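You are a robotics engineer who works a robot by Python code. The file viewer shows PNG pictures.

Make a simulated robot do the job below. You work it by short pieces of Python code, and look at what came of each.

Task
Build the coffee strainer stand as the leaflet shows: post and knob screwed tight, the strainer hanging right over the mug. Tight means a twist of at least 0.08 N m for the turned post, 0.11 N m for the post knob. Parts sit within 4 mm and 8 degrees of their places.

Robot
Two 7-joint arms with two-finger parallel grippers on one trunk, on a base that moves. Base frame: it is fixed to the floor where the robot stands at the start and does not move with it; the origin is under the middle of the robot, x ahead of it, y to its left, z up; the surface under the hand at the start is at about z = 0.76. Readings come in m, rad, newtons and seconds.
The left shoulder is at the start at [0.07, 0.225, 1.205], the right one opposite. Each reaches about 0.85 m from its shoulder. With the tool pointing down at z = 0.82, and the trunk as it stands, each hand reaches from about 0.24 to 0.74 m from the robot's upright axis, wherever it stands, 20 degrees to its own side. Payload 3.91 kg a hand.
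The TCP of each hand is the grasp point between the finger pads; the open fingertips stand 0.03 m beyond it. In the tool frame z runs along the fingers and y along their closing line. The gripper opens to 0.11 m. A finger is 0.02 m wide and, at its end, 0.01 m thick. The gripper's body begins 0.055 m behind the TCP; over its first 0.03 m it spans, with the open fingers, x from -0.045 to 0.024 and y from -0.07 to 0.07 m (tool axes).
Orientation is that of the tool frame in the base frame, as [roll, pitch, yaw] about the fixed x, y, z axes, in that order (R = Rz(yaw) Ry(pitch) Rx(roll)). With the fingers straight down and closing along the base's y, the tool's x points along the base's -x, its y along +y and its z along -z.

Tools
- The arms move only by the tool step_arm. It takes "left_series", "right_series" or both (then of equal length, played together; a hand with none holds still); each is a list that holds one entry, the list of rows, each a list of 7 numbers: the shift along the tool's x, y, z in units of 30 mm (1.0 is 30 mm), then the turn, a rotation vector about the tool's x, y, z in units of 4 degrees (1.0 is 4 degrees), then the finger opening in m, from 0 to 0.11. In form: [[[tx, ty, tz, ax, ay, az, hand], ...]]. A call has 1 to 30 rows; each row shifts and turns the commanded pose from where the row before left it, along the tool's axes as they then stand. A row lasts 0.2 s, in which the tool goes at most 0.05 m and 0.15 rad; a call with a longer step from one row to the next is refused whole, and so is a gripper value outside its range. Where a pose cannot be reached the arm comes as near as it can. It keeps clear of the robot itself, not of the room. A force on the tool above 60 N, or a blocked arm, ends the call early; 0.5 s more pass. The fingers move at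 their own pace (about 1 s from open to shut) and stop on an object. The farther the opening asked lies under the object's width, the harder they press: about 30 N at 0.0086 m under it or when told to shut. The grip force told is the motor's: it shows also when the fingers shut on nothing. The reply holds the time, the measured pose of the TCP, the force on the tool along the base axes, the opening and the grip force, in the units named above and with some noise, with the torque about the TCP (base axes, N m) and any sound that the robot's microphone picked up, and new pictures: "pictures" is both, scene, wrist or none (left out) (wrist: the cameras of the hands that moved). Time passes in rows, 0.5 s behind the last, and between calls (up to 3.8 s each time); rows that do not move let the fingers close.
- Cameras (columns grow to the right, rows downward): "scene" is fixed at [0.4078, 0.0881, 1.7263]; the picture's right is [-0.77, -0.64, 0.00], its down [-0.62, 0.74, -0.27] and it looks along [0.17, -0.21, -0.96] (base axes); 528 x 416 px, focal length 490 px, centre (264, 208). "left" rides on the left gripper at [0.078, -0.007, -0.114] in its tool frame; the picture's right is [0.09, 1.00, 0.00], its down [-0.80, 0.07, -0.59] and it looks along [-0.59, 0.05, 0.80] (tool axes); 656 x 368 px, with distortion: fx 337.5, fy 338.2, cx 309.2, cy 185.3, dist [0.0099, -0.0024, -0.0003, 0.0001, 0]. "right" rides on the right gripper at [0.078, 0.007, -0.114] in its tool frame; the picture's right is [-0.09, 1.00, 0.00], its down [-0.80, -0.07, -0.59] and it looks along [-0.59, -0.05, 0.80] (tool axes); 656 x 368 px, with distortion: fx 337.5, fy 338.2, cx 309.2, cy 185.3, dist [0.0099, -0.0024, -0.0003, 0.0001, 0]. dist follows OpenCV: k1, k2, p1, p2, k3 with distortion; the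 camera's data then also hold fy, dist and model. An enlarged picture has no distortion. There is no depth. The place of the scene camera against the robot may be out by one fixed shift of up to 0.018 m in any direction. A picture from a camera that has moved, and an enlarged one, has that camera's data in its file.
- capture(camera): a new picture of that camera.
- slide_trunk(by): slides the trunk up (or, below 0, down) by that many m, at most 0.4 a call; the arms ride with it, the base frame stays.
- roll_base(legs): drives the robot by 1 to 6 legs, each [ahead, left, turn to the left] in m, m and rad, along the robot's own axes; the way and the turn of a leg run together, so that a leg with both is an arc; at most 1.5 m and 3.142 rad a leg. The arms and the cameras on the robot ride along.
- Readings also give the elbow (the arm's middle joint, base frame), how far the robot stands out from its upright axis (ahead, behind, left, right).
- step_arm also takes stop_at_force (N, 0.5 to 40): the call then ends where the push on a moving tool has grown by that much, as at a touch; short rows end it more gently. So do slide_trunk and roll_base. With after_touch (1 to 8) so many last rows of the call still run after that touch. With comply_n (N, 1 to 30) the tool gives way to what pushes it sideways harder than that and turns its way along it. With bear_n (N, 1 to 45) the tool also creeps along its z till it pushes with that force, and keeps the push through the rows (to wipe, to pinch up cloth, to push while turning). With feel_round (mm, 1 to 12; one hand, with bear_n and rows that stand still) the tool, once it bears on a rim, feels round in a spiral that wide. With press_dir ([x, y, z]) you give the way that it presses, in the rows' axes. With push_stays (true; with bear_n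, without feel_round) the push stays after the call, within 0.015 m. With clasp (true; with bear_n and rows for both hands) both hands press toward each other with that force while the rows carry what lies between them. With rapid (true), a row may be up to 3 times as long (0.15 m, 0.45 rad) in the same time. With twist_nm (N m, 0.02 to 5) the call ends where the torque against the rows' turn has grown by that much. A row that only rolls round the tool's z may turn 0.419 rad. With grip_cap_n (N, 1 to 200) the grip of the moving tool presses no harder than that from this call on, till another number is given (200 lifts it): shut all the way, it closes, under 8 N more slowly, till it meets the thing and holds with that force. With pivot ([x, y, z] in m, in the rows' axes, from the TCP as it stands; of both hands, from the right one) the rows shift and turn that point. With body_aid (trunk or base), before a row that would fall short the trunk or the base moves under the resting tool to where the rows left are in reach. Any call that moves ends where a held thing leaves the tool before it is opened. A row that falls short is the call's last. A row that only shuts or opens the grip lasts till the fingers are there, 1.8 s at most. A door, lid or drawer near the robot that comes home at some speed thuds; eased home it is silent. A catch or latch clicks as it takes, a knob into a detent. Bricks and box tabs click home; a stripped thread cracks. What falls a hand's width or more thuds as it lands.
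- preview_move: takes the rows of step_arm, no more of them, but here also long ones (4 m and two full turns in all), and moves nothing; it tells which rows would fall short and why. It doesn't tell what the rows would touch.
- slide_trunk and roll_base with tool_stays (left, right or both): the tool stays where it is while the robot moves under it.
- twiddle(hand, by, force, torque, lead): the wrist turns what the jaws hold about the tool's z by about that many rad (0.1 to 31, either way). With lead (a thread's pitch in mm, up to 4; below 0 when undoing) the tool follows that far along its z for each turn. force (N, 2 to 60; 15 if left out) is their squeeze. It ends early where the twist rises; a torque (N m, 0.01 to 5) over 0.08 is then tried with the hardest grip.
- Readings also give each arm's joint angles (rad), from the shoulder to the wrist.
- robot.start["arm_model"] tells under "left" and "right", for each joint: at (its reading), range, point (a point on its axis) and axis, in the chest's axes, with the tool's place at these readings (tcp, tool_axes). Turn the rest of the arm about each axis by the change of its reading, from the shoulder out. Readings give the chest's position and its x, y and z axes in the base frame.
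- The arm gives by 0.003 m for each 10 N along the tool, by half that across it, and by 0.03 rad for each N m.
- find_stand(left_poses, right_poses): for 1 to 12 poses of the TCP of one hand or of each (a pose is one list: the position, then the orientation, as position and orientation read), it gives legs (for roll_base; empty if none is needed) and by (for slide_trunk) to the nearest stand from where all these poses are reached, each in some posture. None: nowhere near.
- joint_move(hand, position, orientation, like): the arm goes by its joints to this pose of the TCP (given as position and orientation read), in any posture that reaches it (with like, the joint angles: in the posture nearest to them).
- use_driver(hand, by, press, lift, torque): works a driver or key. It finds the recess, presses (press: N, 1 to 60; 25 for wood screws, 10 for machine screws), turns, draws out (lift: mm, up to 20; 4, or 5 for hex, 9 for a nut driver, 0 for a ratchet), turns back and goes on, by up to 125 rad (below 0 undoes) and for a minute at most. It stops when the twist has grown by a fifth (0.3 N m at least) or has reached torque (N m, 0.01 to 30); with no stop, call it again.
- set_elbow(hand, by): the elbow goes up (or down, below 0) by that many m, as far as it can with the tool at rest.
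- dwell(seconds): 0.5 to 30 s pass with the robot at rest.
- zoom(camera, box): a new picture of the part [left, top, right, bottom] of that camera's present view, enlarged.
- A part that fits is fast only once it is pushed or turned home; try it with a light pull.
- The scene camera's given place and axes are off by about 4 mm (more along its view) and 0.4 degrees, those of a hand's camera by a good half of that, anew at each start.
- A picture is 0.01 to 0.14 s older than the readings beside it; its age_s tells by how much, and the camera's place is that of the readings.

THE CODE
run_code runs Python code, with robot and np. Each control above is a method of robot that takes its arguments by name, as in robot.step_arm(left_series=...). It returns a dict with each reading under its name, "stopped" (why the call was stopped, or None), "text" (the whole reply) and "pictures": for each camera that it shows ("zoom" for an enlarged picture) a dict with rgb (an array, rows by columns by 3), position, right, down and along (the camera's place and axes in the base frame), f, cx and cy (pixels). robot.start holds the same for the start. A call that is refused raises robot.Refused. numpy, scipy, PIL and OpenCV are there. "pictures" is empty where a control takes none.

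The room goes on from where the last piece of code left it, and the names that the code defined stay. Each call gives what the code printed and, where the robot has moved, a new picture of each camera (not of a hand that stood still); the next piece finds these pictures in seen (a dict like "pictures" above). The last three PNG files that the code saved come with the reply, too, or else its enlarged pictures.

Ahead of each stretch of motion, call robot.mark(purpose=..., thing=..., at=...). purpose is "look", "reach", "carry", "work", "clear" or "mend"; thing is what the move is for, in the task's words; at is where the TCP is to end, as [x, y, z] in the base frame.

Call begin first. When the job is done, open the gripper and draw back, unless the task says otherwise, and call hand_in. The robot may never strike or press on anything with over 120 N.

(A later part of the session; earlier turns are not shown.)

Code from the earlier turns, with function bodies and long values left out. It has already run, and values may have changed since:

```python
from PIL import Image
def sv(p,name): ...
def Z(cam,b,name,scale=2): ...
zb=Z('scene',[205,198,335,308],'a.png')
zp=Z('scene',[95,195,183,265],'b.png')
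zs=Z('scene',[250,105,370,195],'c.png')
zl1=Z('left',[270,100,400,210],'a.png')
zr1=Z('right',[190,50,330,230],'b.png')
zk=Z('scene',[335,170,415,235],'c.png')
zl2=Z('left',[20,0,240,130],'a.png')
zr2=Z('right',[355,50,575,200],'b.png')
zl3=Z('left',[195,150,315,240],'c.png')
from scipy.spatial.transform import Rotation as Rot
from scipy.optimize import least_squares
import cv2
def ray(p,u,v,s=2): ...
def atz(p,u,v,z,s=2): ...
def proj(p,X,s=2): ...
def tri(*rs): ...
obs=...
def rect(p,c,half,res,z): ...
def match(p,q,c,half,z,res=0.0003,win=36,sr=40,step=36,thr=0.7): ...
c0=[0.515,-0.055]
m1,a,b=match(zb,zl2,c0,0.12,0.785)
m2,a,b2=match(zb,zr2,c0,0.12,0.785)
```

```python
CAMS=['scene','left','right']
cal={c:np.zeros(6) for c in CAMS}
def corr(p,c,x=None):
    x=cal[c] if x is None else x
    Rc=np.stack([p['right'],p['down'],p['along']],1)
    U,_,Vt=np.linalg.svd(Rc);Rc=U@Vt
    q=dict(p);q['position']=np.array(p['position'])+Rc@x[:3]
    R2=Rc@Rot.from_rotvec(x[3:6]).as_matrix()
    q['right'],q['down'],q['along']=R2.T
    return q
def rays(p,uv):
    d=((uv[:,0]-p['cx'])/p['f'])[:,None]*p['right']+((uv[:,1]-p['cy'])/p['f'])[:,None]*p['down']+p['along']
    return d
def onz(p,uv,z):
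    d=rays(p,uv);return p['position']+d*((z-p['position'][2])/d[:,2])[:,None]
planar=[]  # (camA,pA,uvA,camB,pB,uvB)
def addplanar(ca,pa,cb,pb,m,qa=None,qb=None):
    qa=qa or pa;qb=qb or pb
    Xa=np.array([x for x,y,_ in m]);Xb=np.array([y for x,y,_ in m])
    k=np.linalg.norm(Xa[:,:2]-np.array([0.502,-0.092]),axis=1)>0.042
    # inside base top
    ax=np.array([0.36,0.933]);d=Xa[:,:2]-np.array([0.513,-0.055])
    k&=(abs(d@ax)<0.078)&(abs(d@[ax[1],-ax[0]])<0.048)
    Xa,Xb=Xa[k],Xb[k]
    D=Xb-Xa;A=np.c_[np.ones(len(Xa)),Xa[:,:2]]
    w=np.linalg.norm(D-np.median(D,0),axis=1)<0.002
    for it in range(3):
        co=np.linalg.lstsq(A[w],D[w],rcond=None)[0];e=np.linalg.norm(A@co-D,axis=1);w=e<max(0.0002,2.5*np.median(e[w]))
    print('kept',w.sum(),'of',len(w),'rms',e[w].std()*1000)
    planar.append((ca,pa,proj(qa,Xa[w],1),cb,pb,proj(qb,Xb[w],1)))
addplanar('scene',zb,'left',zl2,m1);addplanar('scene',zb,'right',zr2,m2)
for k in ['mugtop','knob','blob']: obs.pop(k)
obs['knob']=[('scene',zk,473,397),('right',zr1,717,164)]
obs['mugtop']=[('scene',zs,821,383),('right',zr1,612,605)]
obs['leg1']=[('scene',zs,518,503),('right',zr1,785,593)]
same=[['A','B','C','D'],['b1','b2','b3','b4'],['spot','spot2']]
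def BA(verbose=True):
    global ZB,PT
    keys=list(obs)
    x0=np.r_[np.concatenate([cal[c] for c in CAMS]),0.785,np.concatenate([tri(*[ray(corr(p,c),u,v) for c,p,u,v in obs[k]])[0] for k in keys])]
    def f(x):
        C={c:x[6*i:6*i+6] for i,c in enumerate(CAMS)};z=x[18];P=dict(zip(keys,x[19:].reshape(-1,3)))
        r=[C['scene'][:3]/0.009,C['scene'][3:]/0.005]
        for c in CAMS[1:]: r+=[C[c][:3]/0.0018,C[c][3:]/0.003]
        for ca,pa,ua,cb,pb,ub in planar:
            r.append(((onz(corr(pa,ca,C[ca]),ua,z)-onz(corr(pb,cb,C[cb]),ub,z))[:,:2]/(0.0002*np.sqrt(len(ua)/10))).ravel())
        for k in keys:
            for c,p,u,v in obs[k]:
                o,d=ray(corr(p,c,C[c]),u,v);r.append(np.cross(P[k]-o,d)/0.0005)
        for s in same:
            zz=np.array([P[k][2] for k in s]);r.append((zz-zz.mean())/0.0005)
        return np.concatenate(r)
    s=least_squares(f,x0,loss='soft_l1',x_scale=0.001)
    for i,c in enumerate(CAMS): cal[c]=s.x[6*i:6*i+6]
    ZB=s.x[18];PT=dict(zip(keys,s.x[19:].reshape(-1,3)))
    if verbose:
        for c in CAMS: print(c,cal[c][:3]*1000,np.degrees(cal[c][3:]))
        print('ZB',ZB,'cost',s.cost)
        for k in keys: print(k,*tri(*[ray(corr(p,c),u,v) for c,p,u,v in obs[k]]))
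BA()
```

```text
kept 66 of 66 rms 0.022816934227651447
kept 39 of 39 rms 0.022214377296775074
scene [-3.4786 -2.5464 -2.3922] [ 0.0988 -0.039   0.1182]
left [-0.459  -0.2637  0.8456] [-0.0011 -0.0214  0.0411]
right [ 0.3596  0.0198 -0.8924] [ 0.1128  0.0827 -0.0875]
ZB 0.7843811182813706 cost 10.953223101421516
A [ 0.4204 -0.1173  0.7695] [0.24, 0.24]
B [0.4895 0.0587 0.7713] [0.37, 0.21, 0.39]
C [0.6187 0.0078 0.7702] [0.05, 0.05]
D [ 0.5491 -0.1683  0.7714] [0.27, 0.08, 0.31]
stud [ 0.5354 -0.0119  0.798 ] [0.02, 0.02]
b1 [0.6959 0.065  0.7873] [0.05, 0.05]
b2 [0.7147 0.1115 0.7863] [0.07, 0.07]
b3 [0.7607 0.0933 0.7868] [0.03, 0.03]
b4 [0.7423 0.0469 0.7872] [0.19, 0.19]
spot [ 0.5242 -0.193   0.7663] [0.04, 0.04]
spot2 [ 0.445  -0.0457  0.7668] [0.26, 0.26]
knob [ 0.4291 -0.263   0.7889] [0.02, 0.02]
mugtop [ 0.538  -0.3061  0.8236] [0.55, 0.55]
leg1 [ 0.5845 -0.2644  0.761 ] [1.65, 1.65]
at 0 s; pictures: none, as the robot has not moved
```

```python
def circ(P):
    P=np.array(P)[:,:2];A=np.c_[2*P,np.ones(len(P))];s=np.linalg.lstsq(A,(P**2).sum(1),rcond=None)[0]
    r=np.sqrt(s[2]+s[0]**2+s[1]**2);return s[:2],round(2*r,4),round(float(np.std(np.linalg.norm(P-s[:2],axis=1)))*1000,2)
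def C(p,c,pts,z,s=2): 
    q=corr(p,c);return circ([atz(q,u,v,z,s) for u,v in pts])
print('recess',C(zb,'scene',[(630,218),(678,222),(724,246),(757,285),(771,333),(764,384),(740,428),(700,457),(650,468),(600,460),(558,435),(528,396),(516,346),(522,297),(547,255),(585,228)],ZB))
mugrim_s=[(820,259),(880,275),(930,318),(954,385),(935,450),(880,495),(822,507),(755,488),(705,440),(686,380),(703,320),(755,274)]
mugrim_r=[(502,595),(520,549),(595,519),(670,540),(710,580),(722,620),(700,665),(630,691),(560,675),(517,635)]
for z in [0.82,0.824,0.828]:
    print('mug',z,C(zs,'scene',mugrim_s,z),C(zr1,'right',mugrim_r,z))
print('handle',tri(ray(corr(zs,'scene'),850,168),ray(corr(zr1,'right'),458,668)))
print('handle',atz(corr(zs,'scene'),850,163,0.81),atz(corr(zs,'scene'),836,258,0.815))
print('post hole',C(zp,'scene',[(595,394),(640,405),(670,445),(678,480),(663,528),(627,560),(585,567),(545,557),(520,530)],0.787))
print('block c',np.mean([PT[k] for k in ['b1','b2','b3','b4']],0))
for z in [0.90,0.92,0.93,0.94,0.95,0.96]:
    print('post top',z,C(zp,'scene',[(345,175),(290,195),(251,260),(270,320),(330,352),(400,333),(433,270),(415,208)],z),atz(corr(zp,'scene'),310,234,z))
for z in [0.773,0.775,0.777]:
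    print('ring out',z,C(zl1,'left',[(370,510),(385,440),(440,385),(530,346),(590,343),(745,440),(760,500),(735,580),(660,642),(560,663),(470,640),(400,585)],z))
    print('ring in',C(zl1,'left',[(421,500),(434,455),(470,417),(520,394),(580,389),(640,400),(682,432),(704,475),(705,520),(690,560),(655,597),(605,619),(550,624),(495,612),(452,582),(427,541)],z))
    print('hub',C(zl1,'left',[(676,195),(690,148),(735,116),(780,110),(825,125),(853,165),(855,205),(830,250)],z))
    print('hole',C(zl1,'left',[(741,195),(765,173),(790,193),(765,217)],z))
q=corr(zl1,'left')
print('neck',[atz(q,u,v,0.775) for u,v in [(606,345),(680,228),(708,386),(781,274)]])
print('thick',atz(q,606,345,0.775),atz(q,606,322,0.765))
for z in [0.785,0.789,0.793]:
    print('knob',z,C(zk,'scene',[(475,292),(550,322),(581,395),(550,470),(470,503),(395,468),(366,400),(398,325)],z),C(zr1,'right',[(653,165),(672,115),(717,97),(765,118),(782,165),(763,212),(720,230),(672,210)],z))
for z in [0.83,0.84,0.85]:
    print('strainer',z,C(zs,'scene',[(307,176),(410,213),(455,310),(415,405),(310,450),(205,410),(159,315),(200,220)],z),C(zs,'scene',[(310,183),(395,215),(431,295),(395,375),(310,407),(225,375),(187,297),(225,215)],z))
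    print('  stand',[atz(corr(zs,'scene'),u,v,z) for u,v in [(52,250),(378,87),(563,386),(233,557)]])
print('  feet',[atz(corr(zs,'scene'),u,v,0.765) for u,v in [(229,654),(538,492),(57,360)]])
```

```text
recess (array([ 0.5066, -0.0876]), np.float64(0.0667), 0.23)
mug 0.82 (array([ 0.539 , -0.3083]), np.float64(0.0605), 0.13) (array([ 0.542 , -0.3067]), np.float64(0.0606), 0.48)
mug 0.824 (array([ 0.5384, -0.3065]), np.float64(0.0602), 0.13) (array([ 0.5389, -0.3055]), np.float64(0.0599), 0.47)
mug 0.828 (array([ 0.5378, -0.3048]), np.float64(0.06), 0.13) (array([ 0.5358, -0.3044]), np.float64(0.0591), 0.47)
handle (array([ 0.5677, -0.3598,  0.8099]), [0.07, 0.07])
handle [ 0.5685 -0.3609  0.81  ] [ 0.5556 -0.3373  0.815 ]
post hole (array([0.7286, 0.0787]), np.float64(0.029), 0.32)
block c [0.7284 0.0792 0.7869]
post top 0.9 (array([0.7414, 0.0797]), np.float64(0.027), 0.25) [0.7483 0.0796 0.9   ]
post top 0.92 (array([0.7334, 0.08  ]), np.float64(0.0263), 0.25) [0.7402 0.0798 0.92  ]
post top 0.93 (array([0.7294, 0.0801]), np.float64(0.026), 0.25) [0.7361 0.0799 0.93  ]
post top 0.94 (array([0.7255, 0.0802]), np.float64(0.0257), 0.24) [0.732 0.08  0.94 ]
post top 0.95 (array([0.7215, 0.0803]), np.float64(0.0253), 0.24) [0.728  0.0801 0.95  ]
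post top 0.96 (array([0.7175, 0.0804]), np.float64(0.025), 0.24) [0.7239 0.0803 0.96  ]
ring out 0.773 (array([0.6826, 0.1755]), np.float64(0.0802), 0.39)
ring in (array([0.6825, 0.1752]), np.float64(0.0596), 0.27)
hub (array([0.6076, 0.2052]), np.float64(0.0345), 0.25)
hole (array([0.6077, 0.2051]), np.float64(0.0092), 0.01)
ring out 0.775 (array([0.6812, 0.1753]), np.float64(0.0798), 0.39)
ring in (array([0.6811, 0.175 ]), np.float64(0.0593), 0.27)
hub (array([0.6066, 0.2048]), np.float64(0.0344), 0.25)
hole (array([0.6067, 0.2048]), np.float64(0.0091), 0.01)
ring out 0.777 (array([0.6798, 0.1751]), np.float64(0.0794), 0.39)
ring in (array([0.6798, 0.1748]), np.float64(0.059), 0.27)
hub (array([0.6056, 0.2044]), np.float64(0.0342), 0.25)
hole (array([0.6057, 0.2044]), np.float64(0.0091), 0.01)
neck [array([0.6415, 0.1789, 0.775 ]), array([0.6149, 0.1898, 0.775 ]), array([0.6491, 0.2001, 0.775 ]), array([0.623 , 0.2104, 0.775 ])]
thick [0.6415 0.1789 0.775 ] [0.6421 0.1794 0.765 ]
knob 0.785 (array([ 0.4291, -0.2646]), np.float64(0.0341), 0.47) (array([ 0.4309, -0.2634]), np.float64(0.0335), 0.43)
knob 0.789 (array([ 0.429 , -0.2631]), np.float64(0.034), 0.47) (array([ 0.4294, -0.2629]), np.float64(0.0331), 0.43)
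knob 0.793 (array([ 0.4289, -0.2616]), np.float64(0.0338), 0.47) (array([ 0.4279, -0.2623]), np.float64(0.0327), 0.42)
strainer 0.83 (array([ 0.6369, -0.2434]), np.float64(0.0668), 0.26) (array([ 0.6392, -0.247 ]), np.float64(0.055), 0.15)
  stand [array([ 0.6908, -0.2179,  0.83  ]), array([ 0.6597, -0.2969,  0.83  ]), array([ 0.5813, -0.2661,  0.83  ]), array([ 0.6122, -0.187 ,  0.83  ])]
strainer 0.84 (array([ 0.6344, -0.2397]), np.float64(0.066), 0.26) (array([ 0.6366, -0.2432]), np.float64(0.0544), 0.15)
  stand [array([ 0.6877, -0.2145,  0.84  ]), array([ 0.6569, -0.2927,  0.84  ]), array([ 0.5794, -0.2622,  0.84  ]), array([ 0.6099, -0.184 ,  0.84  ])]
strainer 0.85 (array([ 0.6319, -0.236 ]), np.float64(0.0653), 0.25) (array([ 0.6341, -0.2395]), np.float64(0.0538), 0.14)
  stand [array([ 0.6846, -0.2111,  0.85  ]), array([ 0.6542, -0.2884,  0.85  ]), array([ 0.5775, -0.2582,  0.85  ]), array([ 0.6077, -0.1809,  0.85  ])]
  feet [array([ 0.6118, -0.1875,  0.765 ]), array([ 0.5812, -0.2665,  0.765 ]), array([ 0.6915, -0.2188,  0.765 ])]
at 0 s; pictures: none, as the robot has not moved
```

```python
def Rd(az,tilt=0):
    # tool x at azimuth az (deg); tilt>0 swings the fingers toward -x side (camera underneath)
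    a=np.radians(az);x=np.array([np.cos(a),np.sin(a),0]);z=np.array([0,0,-1.]);y=np.cross(z,x)
    return np.stack([x,y,z],1)@Rot.from_rotvec([0,-np.radians(tilt),0]).as_matrix()
def pose(p,R): return list(map(float,p))+list(map(float,Rot.from_matrix(R).as_euler('xyz')))
print(Rd(249,55))
L=[pose([0.7285,0.0795,0.924],Rd(159)),pose([0.7285,0.0795,1.0],Rd(159)),pose([0.5354,-0.0119,0.95],Rd(159)),pose([0.632,0.195,0.797],Rd(158)),pose([0.526,-0.037,1.0],Rd(69)),pose([0.429,-0.263,0.80],Rd(100)),pose([0.5354,-0.0119,1.0],Rd(100))]
Rr=[pose([0.5385,-0.3055,0.815],Rd(260)),pose([0.5066,-0.0876,0.83],Rd(210.5)),pose([0.50,-0.105,0.97],Rd(249,55)),pose([0.6365,-0.2425,0.86],Rd(249)),pose([0.5066,-0.0876,1.05],Rd(249))]
r=robot.find_stand(left_poses=L,right_poses=Rr);print(r)
for l in L: print(robot.find_stand(left_poses=[l])['text'])
for l in Rr: print(robot.find_stand(right_poses=[l])['text'])
```

```text
[[-0.2056 -0.9336  0.2936]
 [-0.5355  0.3584  0.7647]
 [-0.8192  0.     -0.5736]]
{'stopped': None, 'text': 'legs: None\nby: None', 'legs': None, 'by': None, 'pictures': {}}
legs: [[0.075, -0.075, 0.0], [0.0, 0.0, -0.262]]
by: -0.1
legs: [[0.075, -0.075, 0.0], [0.0, 0.0, -0.262]]
by: 0.0
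legs: []
by: 0.0
legs: [[0.075, 0.0, 0.0]]
by: 0.0
legs: []
by: 0.0
legs: [[0.0, -0.15, 0.0]]
by: -0.1
legs: []
by: 0.0
legs: []
by: 0.0
legs: []
by: 0.0
legs: []
by: 0.0
legs: [[0.075, 0.0, 0.0]]
by: 0.0
legs: []
by: 0.0
at 0 s; pictures: scene
```

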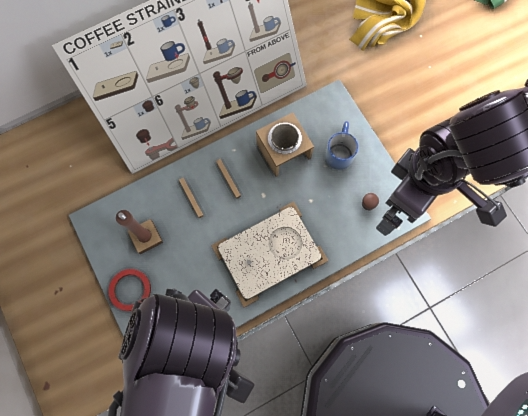

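```python
AM=robot.start['arm_model']
def fk(h,q,full=False):
    m=AM[h];R=np.eye(3);t=np.zeros(3);pts=[];axs=[]
    for i in range(7):
        a=np.array(m['axis'][i]);a=a/np.linalg.norm(a);p=np.array(m['point'][i])
        pts.append(R@p+t);axs.append(R@a)
        th=q[i]-m['at'][i];K=np.array([[0,-a[2],a[1]],[a[2],0,-a[0]],[-a[1],a[0],0]])
        Ri=np.eye(3)+np.sin(th)*K+(1-np.cos(th))*K@K
        t=t+R@(p-Ri@p);R=R@Ri
    P=R@np.array(m['tcp'])+t;RR=R@np.array(m['tool_axes']).T
    return (P,RR,np.array(pts),np.array(axs)) if full else (P,RR)
def ik(h,p,R,stand=(0,0,0,0),q0=None,margin=0.03,tries=1):
    x,y,hd,dz=stand;Rb=Rot.from_euler('z',hd).as_matrix()
    pc=Rb.T@(np.array(p)-[x+0.003,y,1.205+dz]);Rc=Rb.T@R
    lo,hi=np.array(AM[h]['range']).T;lo=lo+margin;hi=hi-margin
    best=None
    for k in range(tries):
        q=np.clip(np.array(AM[h]['at'] if q0 is None else q0,float),lo,hi)
        if k: q=lo+(hi-lo)*np.random.rand(7)
        for it in range(80):
            P,RR,pts,axs=fk(h,q,True)
            e=np.r_[pc-P,0.2*Rot.from_matrix(Rc@RR.T).as_rotvec()]
            if np.linalg.norm(e)<2e-4: break
            J=np.r_[np.cross(axs,P-pts).T,0.2*axs.T]
            act=np.ones(7,bool)
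            for _ in range(3):
                Ja=J*act;dq=Ja.T@np.linalg.solve(Ja@Ja.T+1e-4*np.eye(6),e)
                bad=((q<=lo+1e-9)&(dq<0))|((q>=hi-1e-9)&(dq>0))
                if not (bad&act).any(): break
                act&=~bad
            dq*=min(1,0.3/max(abs(dq).max(),1e-9));q=np.clip(q+dq,lo,hi)
        en=np.linalg.norm(e)
        if best is None or en<best[0]: best=(en,q,(Rb@pts.T).T+[x+0.003,y,1.205+dz])
        if en<2e-4: break
    return best
names=['post','post up','stud','ring pick','ring place','knob','knob place']
LP=[([0.7285,0.0795,0.924],Rd(140)),([0.7285,0.0795,0.97],Rd(140)),([0.5354,-0.0119,0.95],Rd(140)),([0.632,0.195,0.797],Rd(158)),([0.526,-0.037,1.0],Rd(69)),([0.429,-0.263,0.80],Rd(60)),([0.5354,-0.0119,1.0],Rd(60))]
RP=[([0.5385,-0.3055,0.815],Rd(260)),([0.5066,-0.0876,0.83],Rd(225)),([0.50,-0.105,0.97],Rd(249,55)),([0.6365,-0.2425,0.86],Rd(249)),([0.5066,-0.0876,1.05],Rd(249)),([0.429,-0.263,0.80],Rd(260)),([0.5354,-0.0119,1.0],Rd(260))]
for st in [(0,0,0,0),(0.075,0,0,0),(0.075,0,0,-0.1),(0.09,0,0,-0.05),(0.075,-0.03,-0.15,-0.05),(0.075,-0.03,-0.15,-0.1),(0.075,-0.03,-0.26,-0.1),(0.09,0,-0.26,-0.05),(0.09,0,-0.36,-0.1)]:
    print(st,[round(ik('left',p,R,st)[0]*1000) for p,R in LP],[round(ik('right',p,R,st)[0]*1000) for p,R in RP])
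sc=corr(robot.start['pictures']['scene'],'scene')
print('counter edge',[atz(sc,u,v,0.76,1) for u,v in [(260,325),(400,247),(470,208)]])
for z in [0.0,0.15,0.25,0.35]:
    print('base',z,circ([atz(sc,u,v,z,1) for u,v in [(303,405),(312,365),(345,335),(385,323),(430,331),(468,358),(490,400)]]))
print('toe',[atz(sc,u,v,0.0,1) for u,v in [(260,328),(400,251)]])
```

```text
(0, 0, 0, 0) [61, 62, 0, 0, 0, 60, 0] [0, 0, 0, 0, 0, 0, 0]
(0.075, 0, 0, 0) [0, 0, 0, 0, 0, 68, 0] [0, 0, 0, 0, 0, 0, 0]
(0.075, 0, 0, -0.1) [1, 8, 0, 0, 0, 46, 0] [0, 0, 0, 0, 0, 0, 0]
(0.09, 0, 0, -0.05) [0, 0, 0, 0, 0, 46, 0] [0, 0, 0, 0, 0, 0, 0]
(0.075, -0.03, -0.15, -0.05) [0, 0, 0, 0, 0, 0, 0] [0, 0, 0, 0, 0, 0, 0]
(0.075, -0.03, -0.15, -0.1) [0, 0, 0, 0, 0, 0, 0] [0, 0, 0, 0, 0, 0, 0]
(0.075, -0.03, -0.26, -0.1) [0, 0, 0, 0, 0, 0, 0] [0, 0, 0, 0, 0, 0, 0]
(0.09, 0, -0.26, -0.05) [0, 0, 0, 0, 0, 0, 0] [0, 0, 0, 0, 0, 0, 0]
(0.09, 0, -0.36, -0.1) [0, 0, 0, 0, 0, 0, 0] [0, 0, 0, 0, 0, 0, 0]
counter edge [array([0.4446, 0.0634, 0.76  ]), array([ 0.3269, -0.2339,  0.76  ]), array([ 0.2641, -0.3925,  0.76  ])]
base 0.0 (array([-0.0707, -0.0103]), np.float64(0.6337), 4.39)
base 0.15 (array([-0.0289, -0.0017]), np.float64(0.5787), 4.01)
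base 0.25 (array([-0.001 ,  0.0041]), np.float64(0.5421), 3.76)
base 0.35 (array([0.0269, 0.0098]), np.float64(0.5054), 3.5)
toe [array([0.464, 0.051, 0.   ]), array([ 0.2519, -0.4751,  0.    ])]
at 0 s; pictures: none, as the robot has not moved
```

```python
for st in [(0.06,-0.02,-0.26,-0.05),(0.06,-0.02,-0.36,-0.05),(0.07,-0.03,-0.36,-0.05),(0.075,-0.01,-0.36,-0.05),(0.075,-0.01,-0.36,0),(0.075,-0.01,-0.36,-0.1),(0.075,-0.03,-0.26,-0.05)]:
    print(st,'gap',round(0.39-0.272-(st[0]*0.93-st[1]*0.368),3))
    for h,PP in (('left',LP),('right',RP)):
        o=[ik(h,p,R,st,margin=0.1) for p,R in PP]
        print('  ',h,[round(x[0]*1000) for x in o],'j4',np.round([x[1][3] for x in o],2),'j2',np.round([x[1][1] for x in o],2),'j5',np.round([x[1][4] for x in o],2),'j7',np.round([x[1][6] for x in o],1))
```

```text
(0.06, -0.02, -0.26, -0.05) gap 0.055
   left [0, 0, 0, 0, 0, 0, 0] j4 [1.02 0.99 1.85 1.54 1.84 1.21 1.86] j2 [ 0.41  0.38  0.56  0.91  0.45 -0.3   0.52] j5 [-1.26 -1.34 -1.31 -1.08 -1.26 -1.17 -1.26] j7 [1.7 1.7 2.4 2.1 1.2 1.3 1. ]
   right [0, 0, 0, 0, 0, 0, 0] j4 [1.47 1.49 2.03 0.93 1.5  1.92 1.25] j2 [ 0.38 -0.03  0.81 -0.02  0.02  0.54 -0.27] j5 [-0.99 -1.06 -0.35 -1.05 -1.29 -1.01 -1.17] j7 [1.  2.1 1.4 1.1 1.6 1.2 1.4]
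(0.06, -0.02, -0.36, -0.05) gap 0.055
   left [0, 0, 0, 0, 0, 0, 0] j4 [1.16 1.14 1.95 1.62 1.93 1.38 1.95] j2 [ 0.6   0.58  0.71  1.1   0.6  -0.23  0.67] j5 [-1.28 -1.35 -1.35 -1.11 -1.31 -0.96 -1.32] j7 [1.7 1.7 2.4 2.  1.2 1.5 1. ]
   right [0, 0, 0, 0, 0, 0, 13] j4 [1.35 1.38 1.94 0.72 1.39 1.83 1.14] j2 [ 0.22 -0.17  0.66 -0.23 -0.12  0.39 -0.3 ] j5 [-0.97 -1.06 -0.35 -1.03 -1.25 -0.99 -1.37] j7 [1.  2.  1.4 1.1 1.5 1.2 1.3]
(0.07, -0.03, -0.36, -0.05) gap 0.042
   left [0, 0, 0, 0, 0, 0, 0] j4 [1.23 1.22 2.01 1.66 1.99 1.45 2.  ] j2 [ 0.66  0.63  0.75  1.15  0.64 -0.2   0.71] j5 [-1.28 -1.35 -1.36 -1.12 -1.32 -0.96 -1.33] j7 [1.8 1.7 2.4 2.  1.3 1.5 1. ]
   right [0, 0, 0, 0, 0, 0, 14] j4 [1.41 1.41 1.98 0.82 1.43 1.87 1.18] j2 [ 0.23 -0.18  0.66 -0.19 -0.12  0.39 -0.3 ] j5 [-0.97 -1.06 -0.34 -1.03 -1.25 -0.99 -1.37] j7 [1.  2.  1.5 1.1 1.6 1.2 1.3]
(0.075, -0.01, -0.36, -0.05) gap 0.045
   left [0, 0, 0, 0, 0, 0, 0] j4 [1.25 1.23 1.99 1.68 1.96 1.37 1.98] j2 [ 0.62  0.6   0.69  1.11  0.58 -0.27  0.65] j5 [-1.28 -1.35 -1.34 -1.11 -1.3  -0.96 -1.31] j7 [1.8 1.8 2.5 2.1 1.3 1.5 1.1]
   right [0, 0, 0, 0, 0, 0, 3] j4 [1.42 1.47 2.   0.87 1.49 1.89 1.18] j2 [ 0.28 -0.12  0.72 -0.14 -0.06  0.45 -0.3 ] j5 [-0.97 -1.06 -0.35 -1.04 -1.26 -0.99 -1.37] j7 [1.  2.  1.4 1.1 1.5 1.2 1.3]
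(0.075, -0.01, -0.36, 0) gap 0.045
   left [0, 0, 0, 0, 0, 0, 0] j4 [1.24 1.25 1.97 1.61 1.98 1.27 2.  ] j2 [ 0.62  0.63  0.68  1.06  0.58 -0.3   0.65] j5 [-1.18 -1.27 -1.26 -0.98 -1.22 -0.94 -1.22] j7 [1.8 1.8 2.5 2.1 1.3 1.5 1.1]
   right [0, 0, 0, 0, 0, 0, 2] j4 [1.35 1.4  1.95 0.8  1.53 1.8  1.18] j2 [ 0.24 -0.15  0.69 -0.16 -0.05  0.4  -0.3 ] j5 [-0.9  -1.01 -0.28 -0.97 -1.2  -0.91 -1.37] j7 [1.  2.  1.3 1.1 1.6 1.2 1.3]
(0.075, -0.01, -0.36, -0.1) gap 0.045
   left [0, 0, 0, 0, 0, 0, 0] j4 [1.23 1.21 1.98 1.73 1.92 1.43 1.94] j2 [ 0.6   0.53  0.67  1.15  0.56 -0.23  0.63] j5 [-1.36 -1.37 -1.37 -1.25 -1.37 -1.02 -1.37] j7 [1.8 1.7 2.5 2.1 1.3 1.5 1. ]
   right [0, 0, 0, 0, 0, 0, 6] j4 [1.47 1.52 2.02 0.89 1.4  1.95 1.17] j2 [ 0.3  -0.09  0.74 -0.13 -0.08  0.49 -0.3 ] j5 [-1.05 -1.11 -0.41 -1.1  -1.33 -1.07 -1.37] j7 [1.  2.  1.5 1.1 1.5 1.2 1.3]
(0.075, -0.03, -0.26, -0.05) gap 0.037
   left [0, 0, 0, 0, 0, 0, 0] j4 [1.14 1.11 1.93 1.6  1.91 1.33 1.93] j2 [ 0.48  0.46  0.6   0.97  0.5  -0.3   0.56] j5 [-1.26 -1.34 -1.32 -1.09 -1.27 -1.06 -1.27] j7 [1.7 1.7 2.4 2.1 1.2 1.4 1. ]
   right [0, 0, 0, 0, 0, 0, 0] j4 [1.54 1.54 2.08 1.04 1.55 1.98 1.3 ] j2 [ 0.4  -0.04  0.81  0.02  0.02  0.54 -0.26] j5 [-0.99 -1.07 -0.35 -1.05 -1.28 -1.01 -1.17] j7 [1.  2.1 1.5 1.2 1.6 1.3 1.5]
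at 0 s; pictures: none, as the robot has not moved
```

```python
robot.mark(purpose='reach',thing='mug and post',at=[0.37,-0.35,1.014])
r=robot.roll_base(legs=[[0.072,-0.008,-0.31]])
print(r['text']);ST=r
```

```text
time_s: 2.0
left_position: [0.5816, -0.0327, 1.0518]
left_orientation: [3.14, -0.001, 2.83]
left_wrist_force: [-0.4, 0.7, -0.2]
left_ft_torque: [-0.03, 0.02, 0.06]
left_width: 0.1102
left_grasp_force: 0.1
left_joint angles: [2.094, 0.557, -1.911, 1.709, -1.463, 0.428, 2.67]
left_elbow: [0.471, 0.2427, 1.3314]
right_position: [0.3639, -0.3481, 1.0131]
right_orientation: [3.14, -0.003, 2.832]
right_wrist_force: [-0.4, -0.1, 0.3]
right_ft_torque: [0.0, 0.04, -0.01]
right_width: 0.1099
right_grasp_force: 0.0
right_joint angles: [2.164, 0.991, -1.974, 2.22, -1.463, 0.311, 2.752]
right_elbow: [0.1376, -0.5337, 1.2968]
trunk travel left (down, up): [-0.7, 0.24]
robot x, y, heading: [0.0693, -0.0179, -0.314]
stands out: [0.541, 0.265, 0.441, 0.538]
chest position: [0.0739, -0.0207, 1.2047]
chest axes: [[0.9523, -0.3053, -0.004], [0.3053, 0.9523, 0.0006], [0.0037, -0.0018, 1.0]]
at 2 s; pictures: scene, right, left
```

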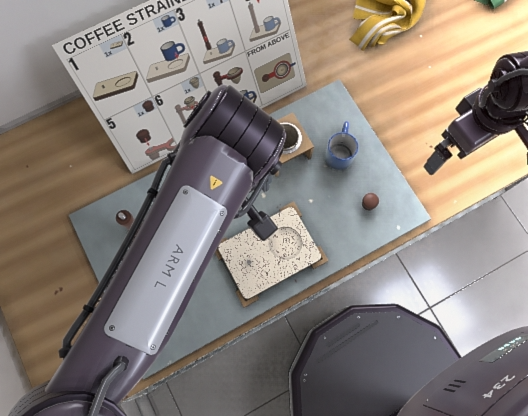

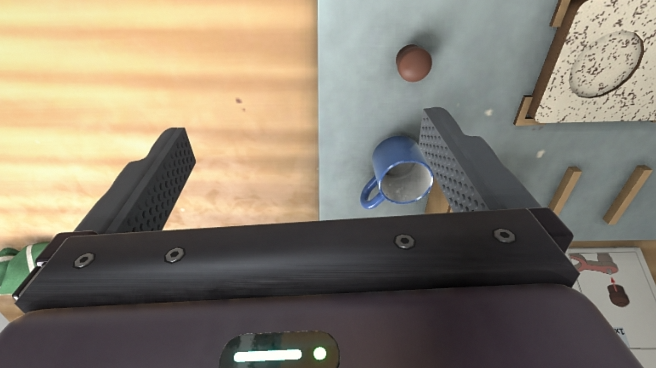

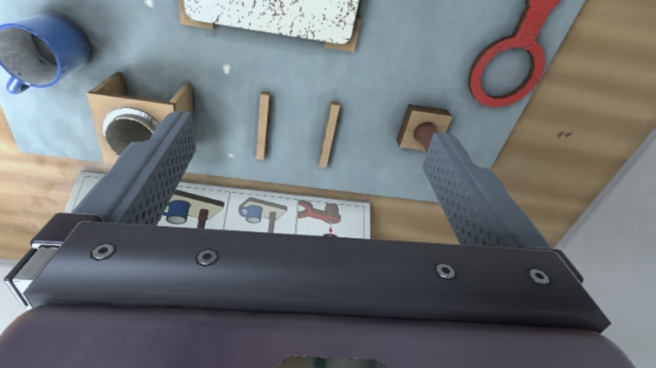

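```python
zl4=Z('left',[270,180,390,250],'a.png')
zl5=Z('left',[0,0,260,190],'b.png')
zr3=Z('right',[350,20,650,220],'c.png')
```

```text
at 2 s; pictures: a.png, b.png, c.png
```

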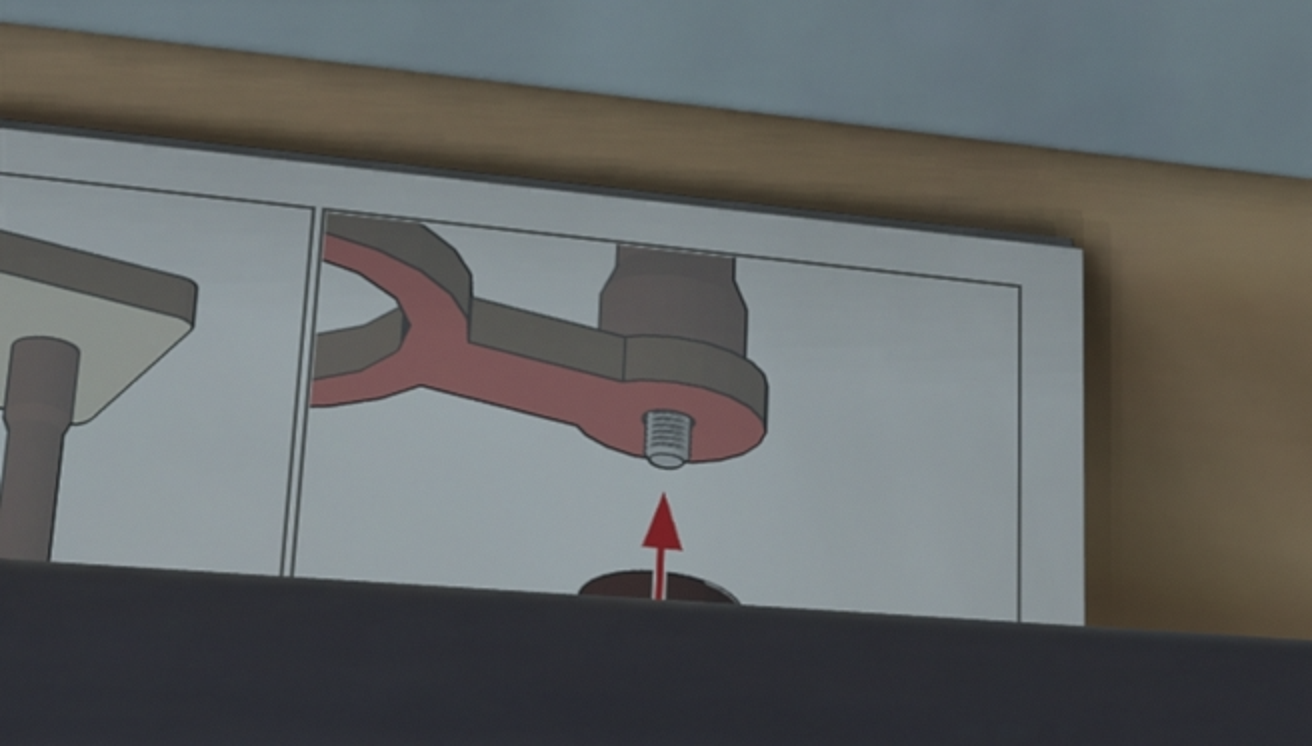

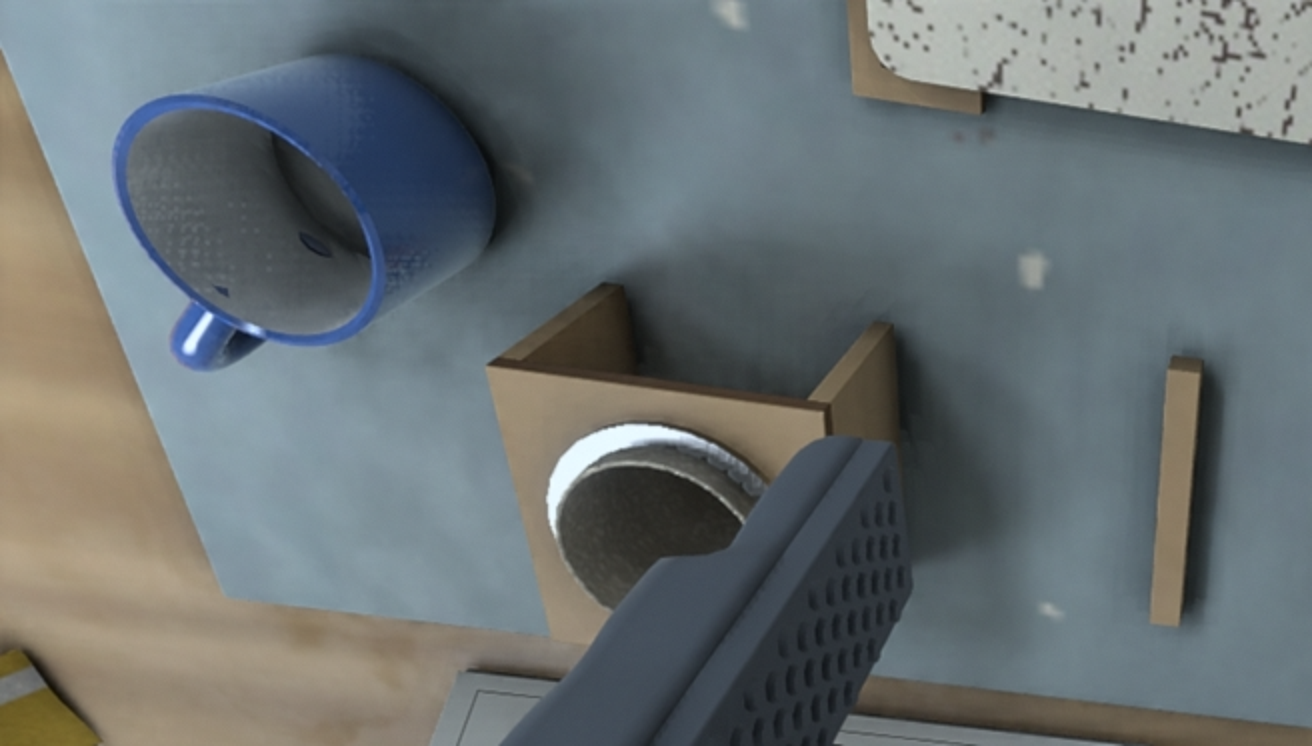

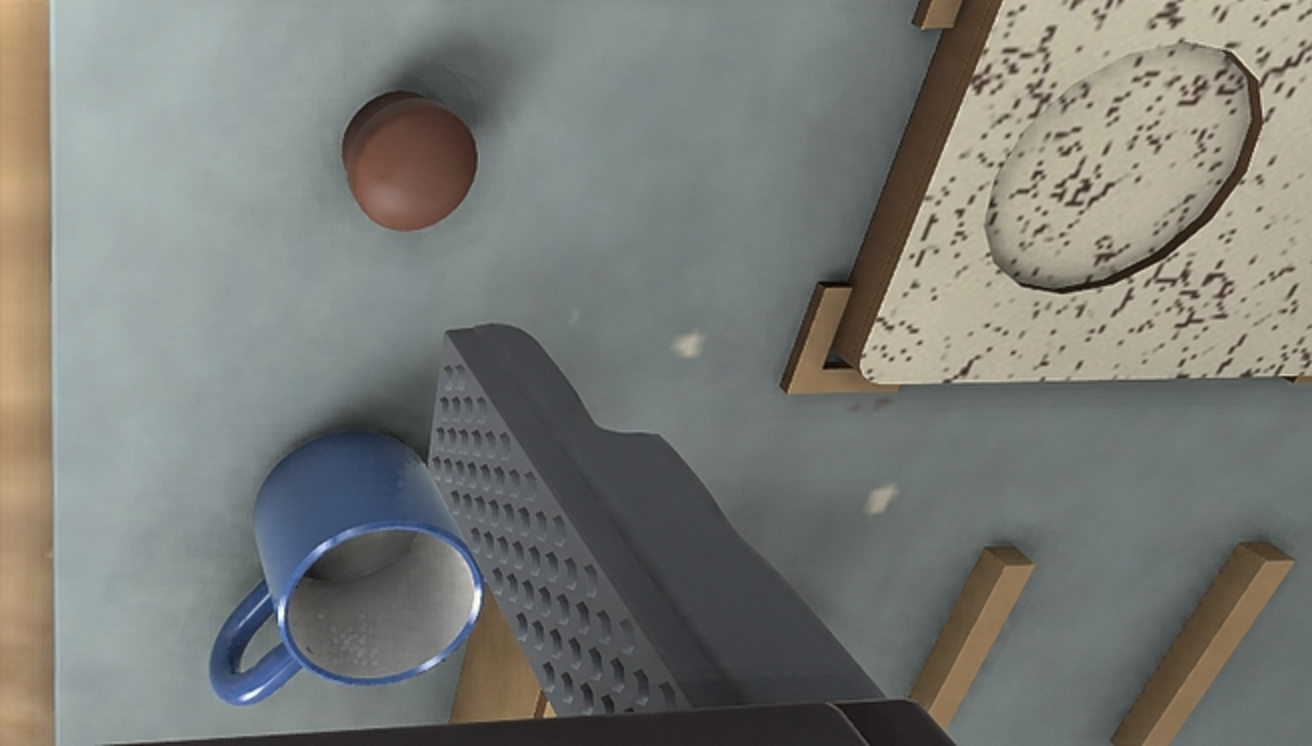

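```python
zl6=Z('left',[310,0,590,170],'a.png')
zr4=Z('right',[380,30,450,95],'b.png')
zr5=Z('right',[510,0,656,135],'c.png')
```

```text
at 2 s; pictures: a.png, b.png, c.png
```

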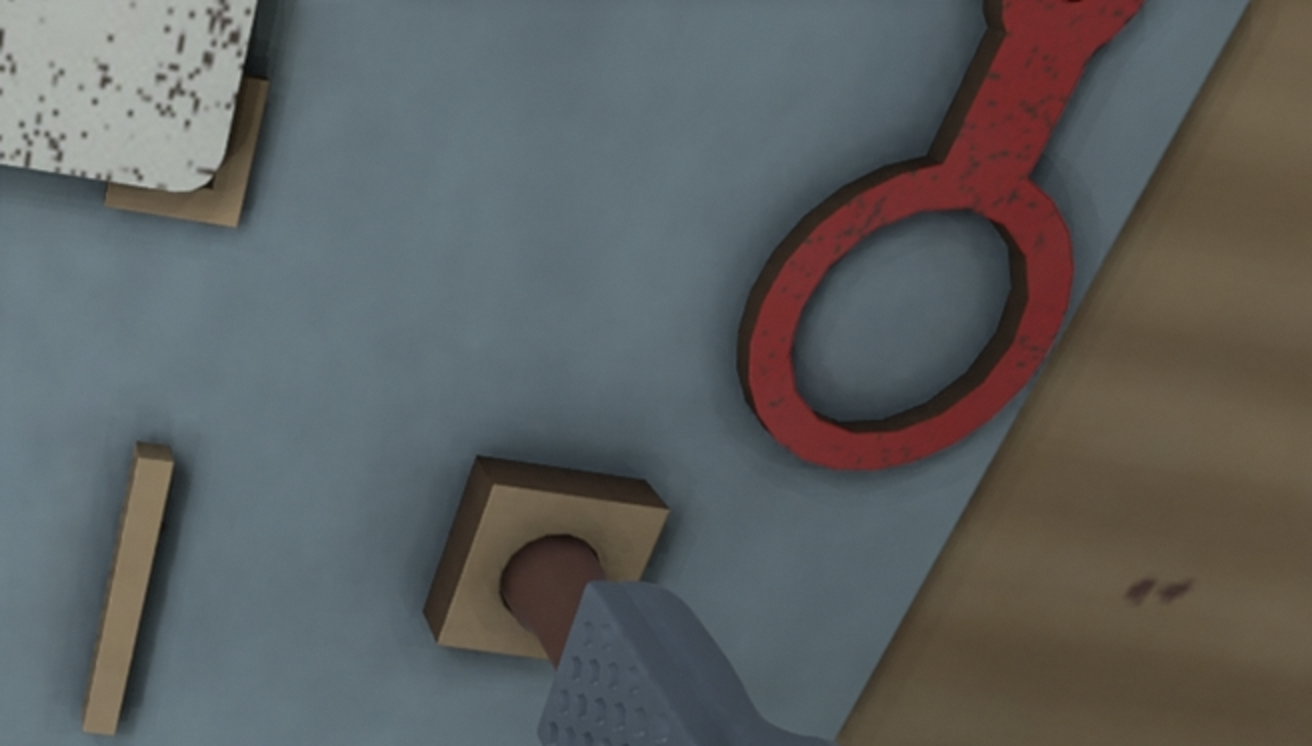

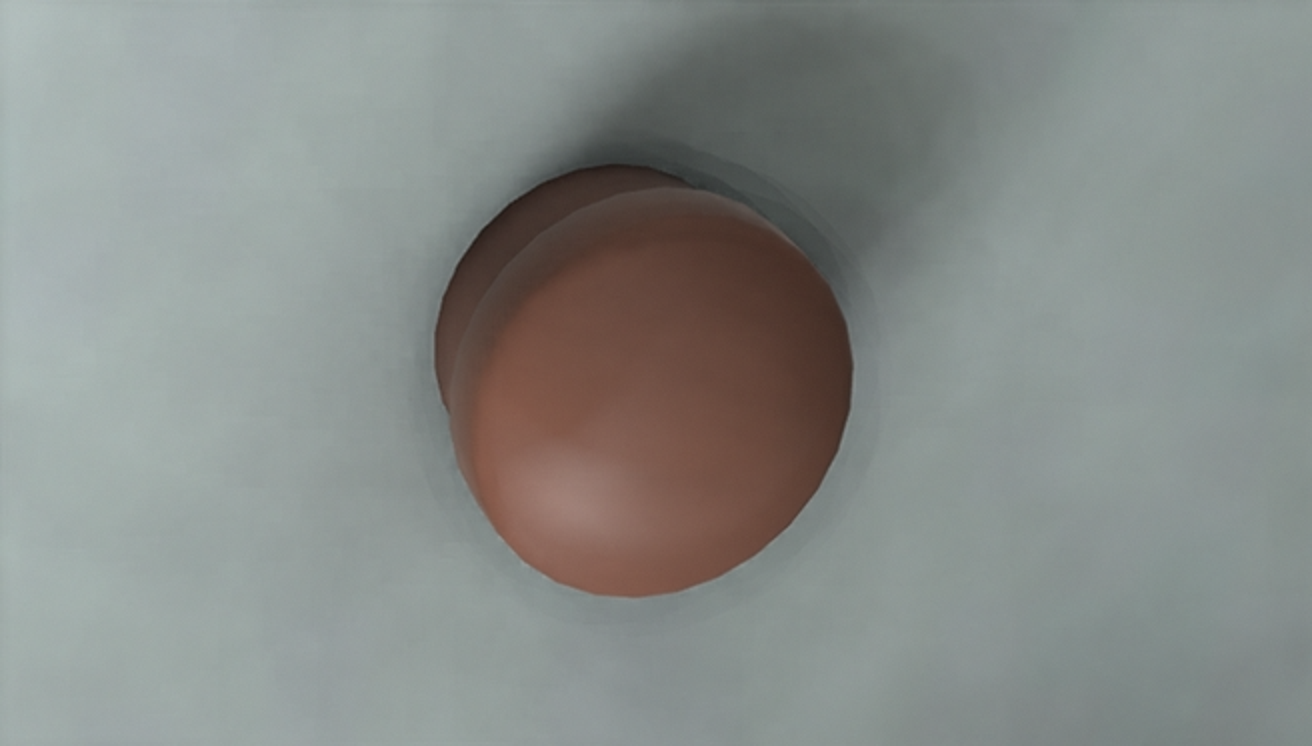

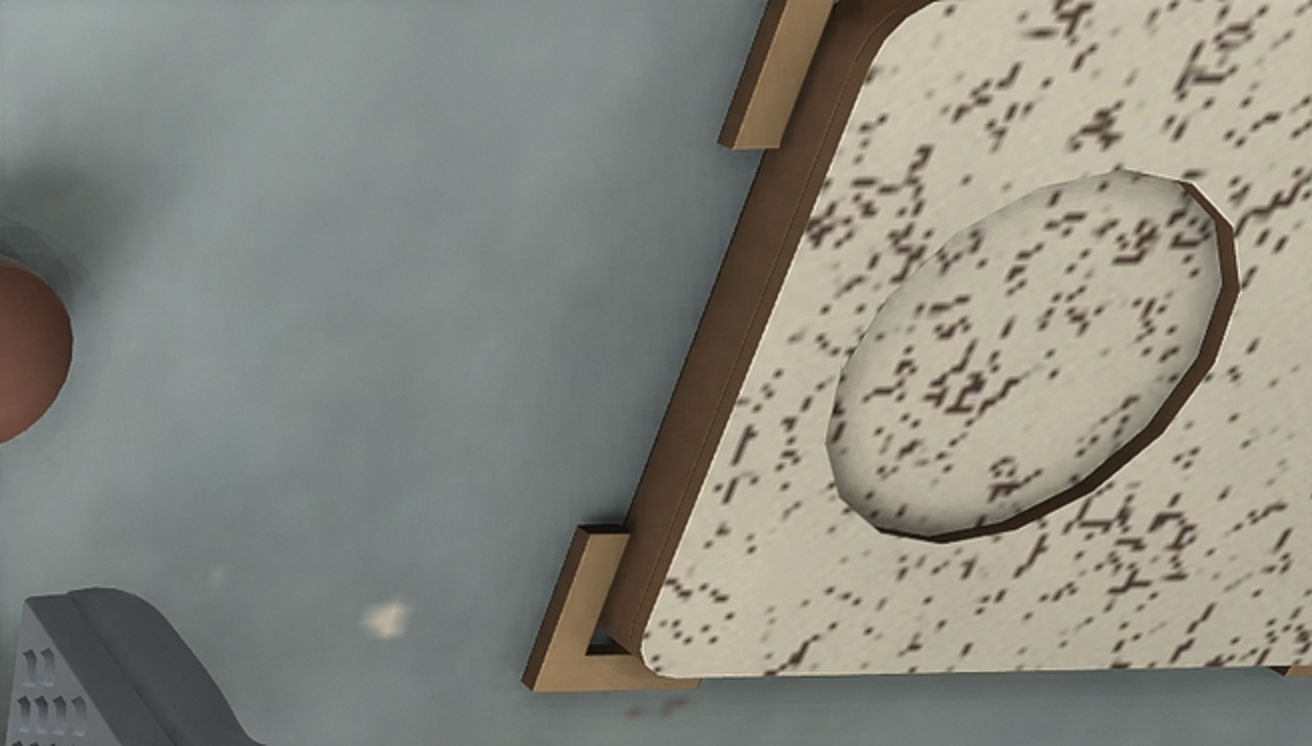

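```python
obs['C'].append(('left',zl6,237,227))
obs['D']+= [('left',zl5,854,95),('right',zr5,533,691)]
obs['b1'].append(('left',zl6,494,486));obs['b2'].append(('left',zl6,669,510));obs['b4'].append(('left',zl6,438,644))
obs['spot']+=[('right',zr5,386,620),('left',zl5,731,12)]
obs.pop('leg1');obs.pop('knob');obs.pop('mugtop')
obs['st1']=[('scene',zs,563,386),('left',zl5,487,366)]
obs['st2']=[('scene',zs,233,557),('left',zl5,826,412)]
obs['spot3']=[('scene',zs,121,812),('left',zl5,1032,271),('right',zr3,881,499),('left',zl2,335,591),('right',zr1,1171,625)]
obs['nk1']=[('left',zl1,606,345),('left',zl6,943,163)]
obs['nk2']=[('left',zl1,708,386),('left',zl6,1029,177)]
same=[['A','B','C','D'],['b1','b2','b3','b4'],['spot','spot2','spot3'],['st1','st2'],['nk1','nk2']]
qa,qb=corr(zb,'scene'),corr(zr5,'right')
m3,_,_=match(qa,qb,c0,0.12,ZB,sr=20);addplanar('scene',zb,'right',zr5,m3,qa,qb)
VW={}
def vkey(p): return tuple(np.round(p['position'],4))
_corr0=corr
def corr(p,c,x=None,vw=None):
    x=cal[c] if x is None else x
    vw=VW if vw is None else vw
    return _corr0(p,c,x+vw.get(vkey(p),0))
def BA(verbose=True):
    global ZB,PT
    keys=list(obs)
    vk=sorted({vkey(p) for k in keys for c,p,u,v in obs[k] if c!='scene'}|{vkey(t[4]) for t in planar if t[3]!='scene'})
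    n=19+6*len(vk)
    x0=np.r_[np.concatenate([cal[c] for c in CAMS]),ZB,np.concatenate([VW.get(k,np.zeros(6)) for k in vk]),np.concatenate([tri(*[ray(corr(p,c),u,v) for c,p,u,v in obs[k]])[0] for k in keys])]
    def f(x):
        C={c:x[6*i:6*i+6] for i,c in enumerate(CAMS)};z=x[18];P=dict(zip(keys,x[n:].reshape(-1,3)));V=dict(zip(vk,x[19:n].reshape(-1,6)))
        cache={}
        def cc(p,c):
            if id(p) not in cache: cache[id(p)]=corr(p,c,C[c],V)
            return cache[id(p)]
        r=[C['scene'][:3]/0.009,C['scene'][3:]/0.005]
        for c in CAMS[1:]: r+=[C[c][:3]/0.0018,C[c][3:]/0.003]
        for v in V.values(): r+=[v[:3]/0.0004,v[3:]/0.001]
        for ca,pa,ua,cb,pb,ub in planar:
            r.append(((onz(cc(pa,ca),ua,z)-onz(cc(pb,cb),ub,z))[:,:2]/(0.0001*np.sqrt(len(ua)/10))).ravel())
        for k in keys:
            for c,p,u,v in obs[k]:
                o,d=ray(cc(p,c),u,v);e=P[k]-o;r.append((e-d*(e@d))/0.0004)
        for s in same:
            zz=np.array([P[k][2] for k in s]);r.append((zz-zz.mean())/0.0004)
        return np.concatenate(r)
    s=least_squares(f,x0,x_scale=0.001,max_nfev=15)
    for i,c in enumerate(CAMS): cal[c]=s.x[6*i:6*i+6]
    VW.update(zip(vk,s.x[19:n].reshape(-1,6)))
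    ZB=s.x[18];PT=dict(zip(keys,s.x[n:].reshape(-1,3)))
    if verbose:
        for c in CAMS: print(c,cal[c][:3]*1000,np.degrees(cal[c][3:]))
        for k in vk: print(' view',np.array(k),np.round(VW[k]*1000,2))
        print('ZB',ZB,'cost',s.cost)
        for k in keys: print(k,*tri(*[ray(corr(p,c),u,v) for c,p,u,v in obs[k]]))
BA()
rec_pts=[(630,218),(678,222),(724,246),(757,285),(771,333),(764,384),(740,428),(700,457),(650,468),(600,460),(558,435),(528,396),(516,346),(522,297),(547,255),(585,228)]
print('recess',C(zb,'scene',rec_pts,ZB))
mugrim_l=[(113,165),(135,112),(195,94),(270,120),(345,185),(384,260),(372,318),(310,347),(245,330),(170,275),(128,220)]
mugrim_r3=[(277,615),(300,563),(350,530),(400,521),(455,540),(484,590),(470,635),(420,675),(365,685),(305,668)]
for z in [0.82,0.824,0.828]:
    print('mug',z,C(zs,'scene',mugrim_s,z),C(zr1,'right',mugrim_r,z),C(zl5,'left',mugrim_l,z),C(zr3,'right',mugrim_r3,z))
```

```text
kept 14 of 18 rms 0.04129035693124238
scene [-4.9627 -6.9946  4.5947] [-0.1962  0.0841 -0.013 ]
left [-2.405  -0.5921  1.718 ] [ 0.0582  0.0294 -0.031 ]
right [ 1.4717  1.8078 -0.9409] [ 0.1583 -0.0213 -0.1726]
 view [ 0.2953 -0.3186  1.1263] [-0.38  0.36 -0.65 -0.51 -0.68  0.16]
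 view [ 0.3059 -0.2173  1.1275] [ 0.45 -0.27  0.6   0.81  0.64 -0.5 ]
 view [0.4145 0.1351 1.1639] [-0.12 -0.12  0.19  0.21 -0.04 -0.11]
 view [ 0.5053 -0.0173  1.1641] [ 0.    0.09 -0.11 -0.1   0.1   0.05]
ZB 0.7866752336434272 cost 31.58117616613825
A [ 0.4206 -0.1171  0.7719] [0.21, 0.21]
B [0.4889 0.0574 0.7737] [0.35, 0.19, 0.37]
C [0.6168 0.0073 0.773 ] [0.09, 0.04, 0.05]
D [ 0.5484 -0.1674  0.7737] [0.49, 0.31, 0.24, 0.15, 0.12]
stud [ 0.5346 -0.0125  0.8   ] [0.0, 0.0]
b1 [0.6934 0.064  0.7893] [0.17, 0.04, 0.2]
b2 [0.7117 0.1101 0.7886] [0.11, 0.08, 0.1]
b3 [0.7573 0.0922 0.7891] [0.05, 0.05]
b4 [0.7392 0.0461 0.7894] [0.21, 0.22, 0.08]
spot [ 0.5236 -0.1921  0.7686] [0.18, 0.25, 0.07, 0.17]
spot2 [ 0.4449 -0.0461  0.7693] [0.27, 0.27]
st1 [ 0.58   -0.2631  0.8343] [0.0, 0.0]
st2 [ 0.6107 -0.1853  0.8331] [0.1, 0.1]
spot3 [ 0.6044 -0.1392  0.769 ] [0.61, 0.06, 0.12, 0.38, 0.16]
nk1 [0.6383 0.1765 0.7785] [0.21, 0.21]
nk2 [0.6464 0.1976 0.7778] [0.01, 0.01]
recess (array([ 0.5061, -0.0875]), np.float64(0.066), 0.23)
mug 0.82 (array([ 0.5389, -0.3068]), np.float64(0.06), 0.14) (array([ 0.5433, -0.3057]), np.float64(0.0607), 0.46) (array([ 0.5385, -0.3093]), np.float64(0.0602), 0.45) (array([ 0.5435, -0.3039]), np.float64(0.0611), 0.35)
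mug 0.824 (array([ 0.5383, -0.305 ]), np.float64(0.0597), 0.14) (array([ 0.5403, -0.3046]), np.float64(0.0599), 0.46) (array([ 0.5381, -0.306 ]), np.float64(0.0595), 0.45) (array([ 0.5403, -0.3041]), np.float64(0.0603), 0.35)
mug 0.828 (array([ 0.5378, -0.3033]), np.float64(0.0594), 0.14) (array([ 0.5372, -0.3034]), np.float64(0.0591), 0.45) (array([ 0.5377, -0.3026]), np.float64(0.0588), 0.44) (array([ 0.5371, -0.3043]), np.float64(0.0595), 0.34)
at 2 s; pictures: none, as the robot has not moved
```

```python
fl1=robot.zoom(camera='left',box=[130,100,240,190])['pictures']['zoom']
fl2=robot.zoom(camera='left',box=[390,120,500,210])['pictures']['zoom']
fr1=robot.zoom(camera='right',box=[130,115,240,205])['pictures']['zoom']
fr2=robot.zoom(camera='right',box=[385,95,495,185])['pictures']['zoom']
def toolpose(r,h): return np.array(r[h+'_position']),Rot.from_euler('xyz',r[h+'_orientation']).as_matrix()
def draw(p,c,pts,s=2,q=None):
    im=cv2.resize(p['rgb'],None,fx=s,fy=s,interpolation=cv2.INTER_CUBIC);q=q or corr(p,c)
    for X in pts:
        u,v=proj(q,X,s);cv2.circle(im,(int(round(u)),int(round(v))),2,(255,255,0),-1)
    return im
for h,a,b,n in (('left',fl1,fl2,'a'),('right',fr1,fr2,'b')):
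    P,R=toolpose(ST,h)
    pts=[P+R@[x,y,z] for x in (-0.01,0.01) for y in (-0.055,0.055) for z in (0.03,0.02,0.01,0)]
    Image.fromarray(np.hstack([draw(a,h,pts)[:,200:1100],draw(b,h,pts)[:,200:1100]])).save(n+'.png')
```

```text
at 2 s; pictures: a.png, b.png
```

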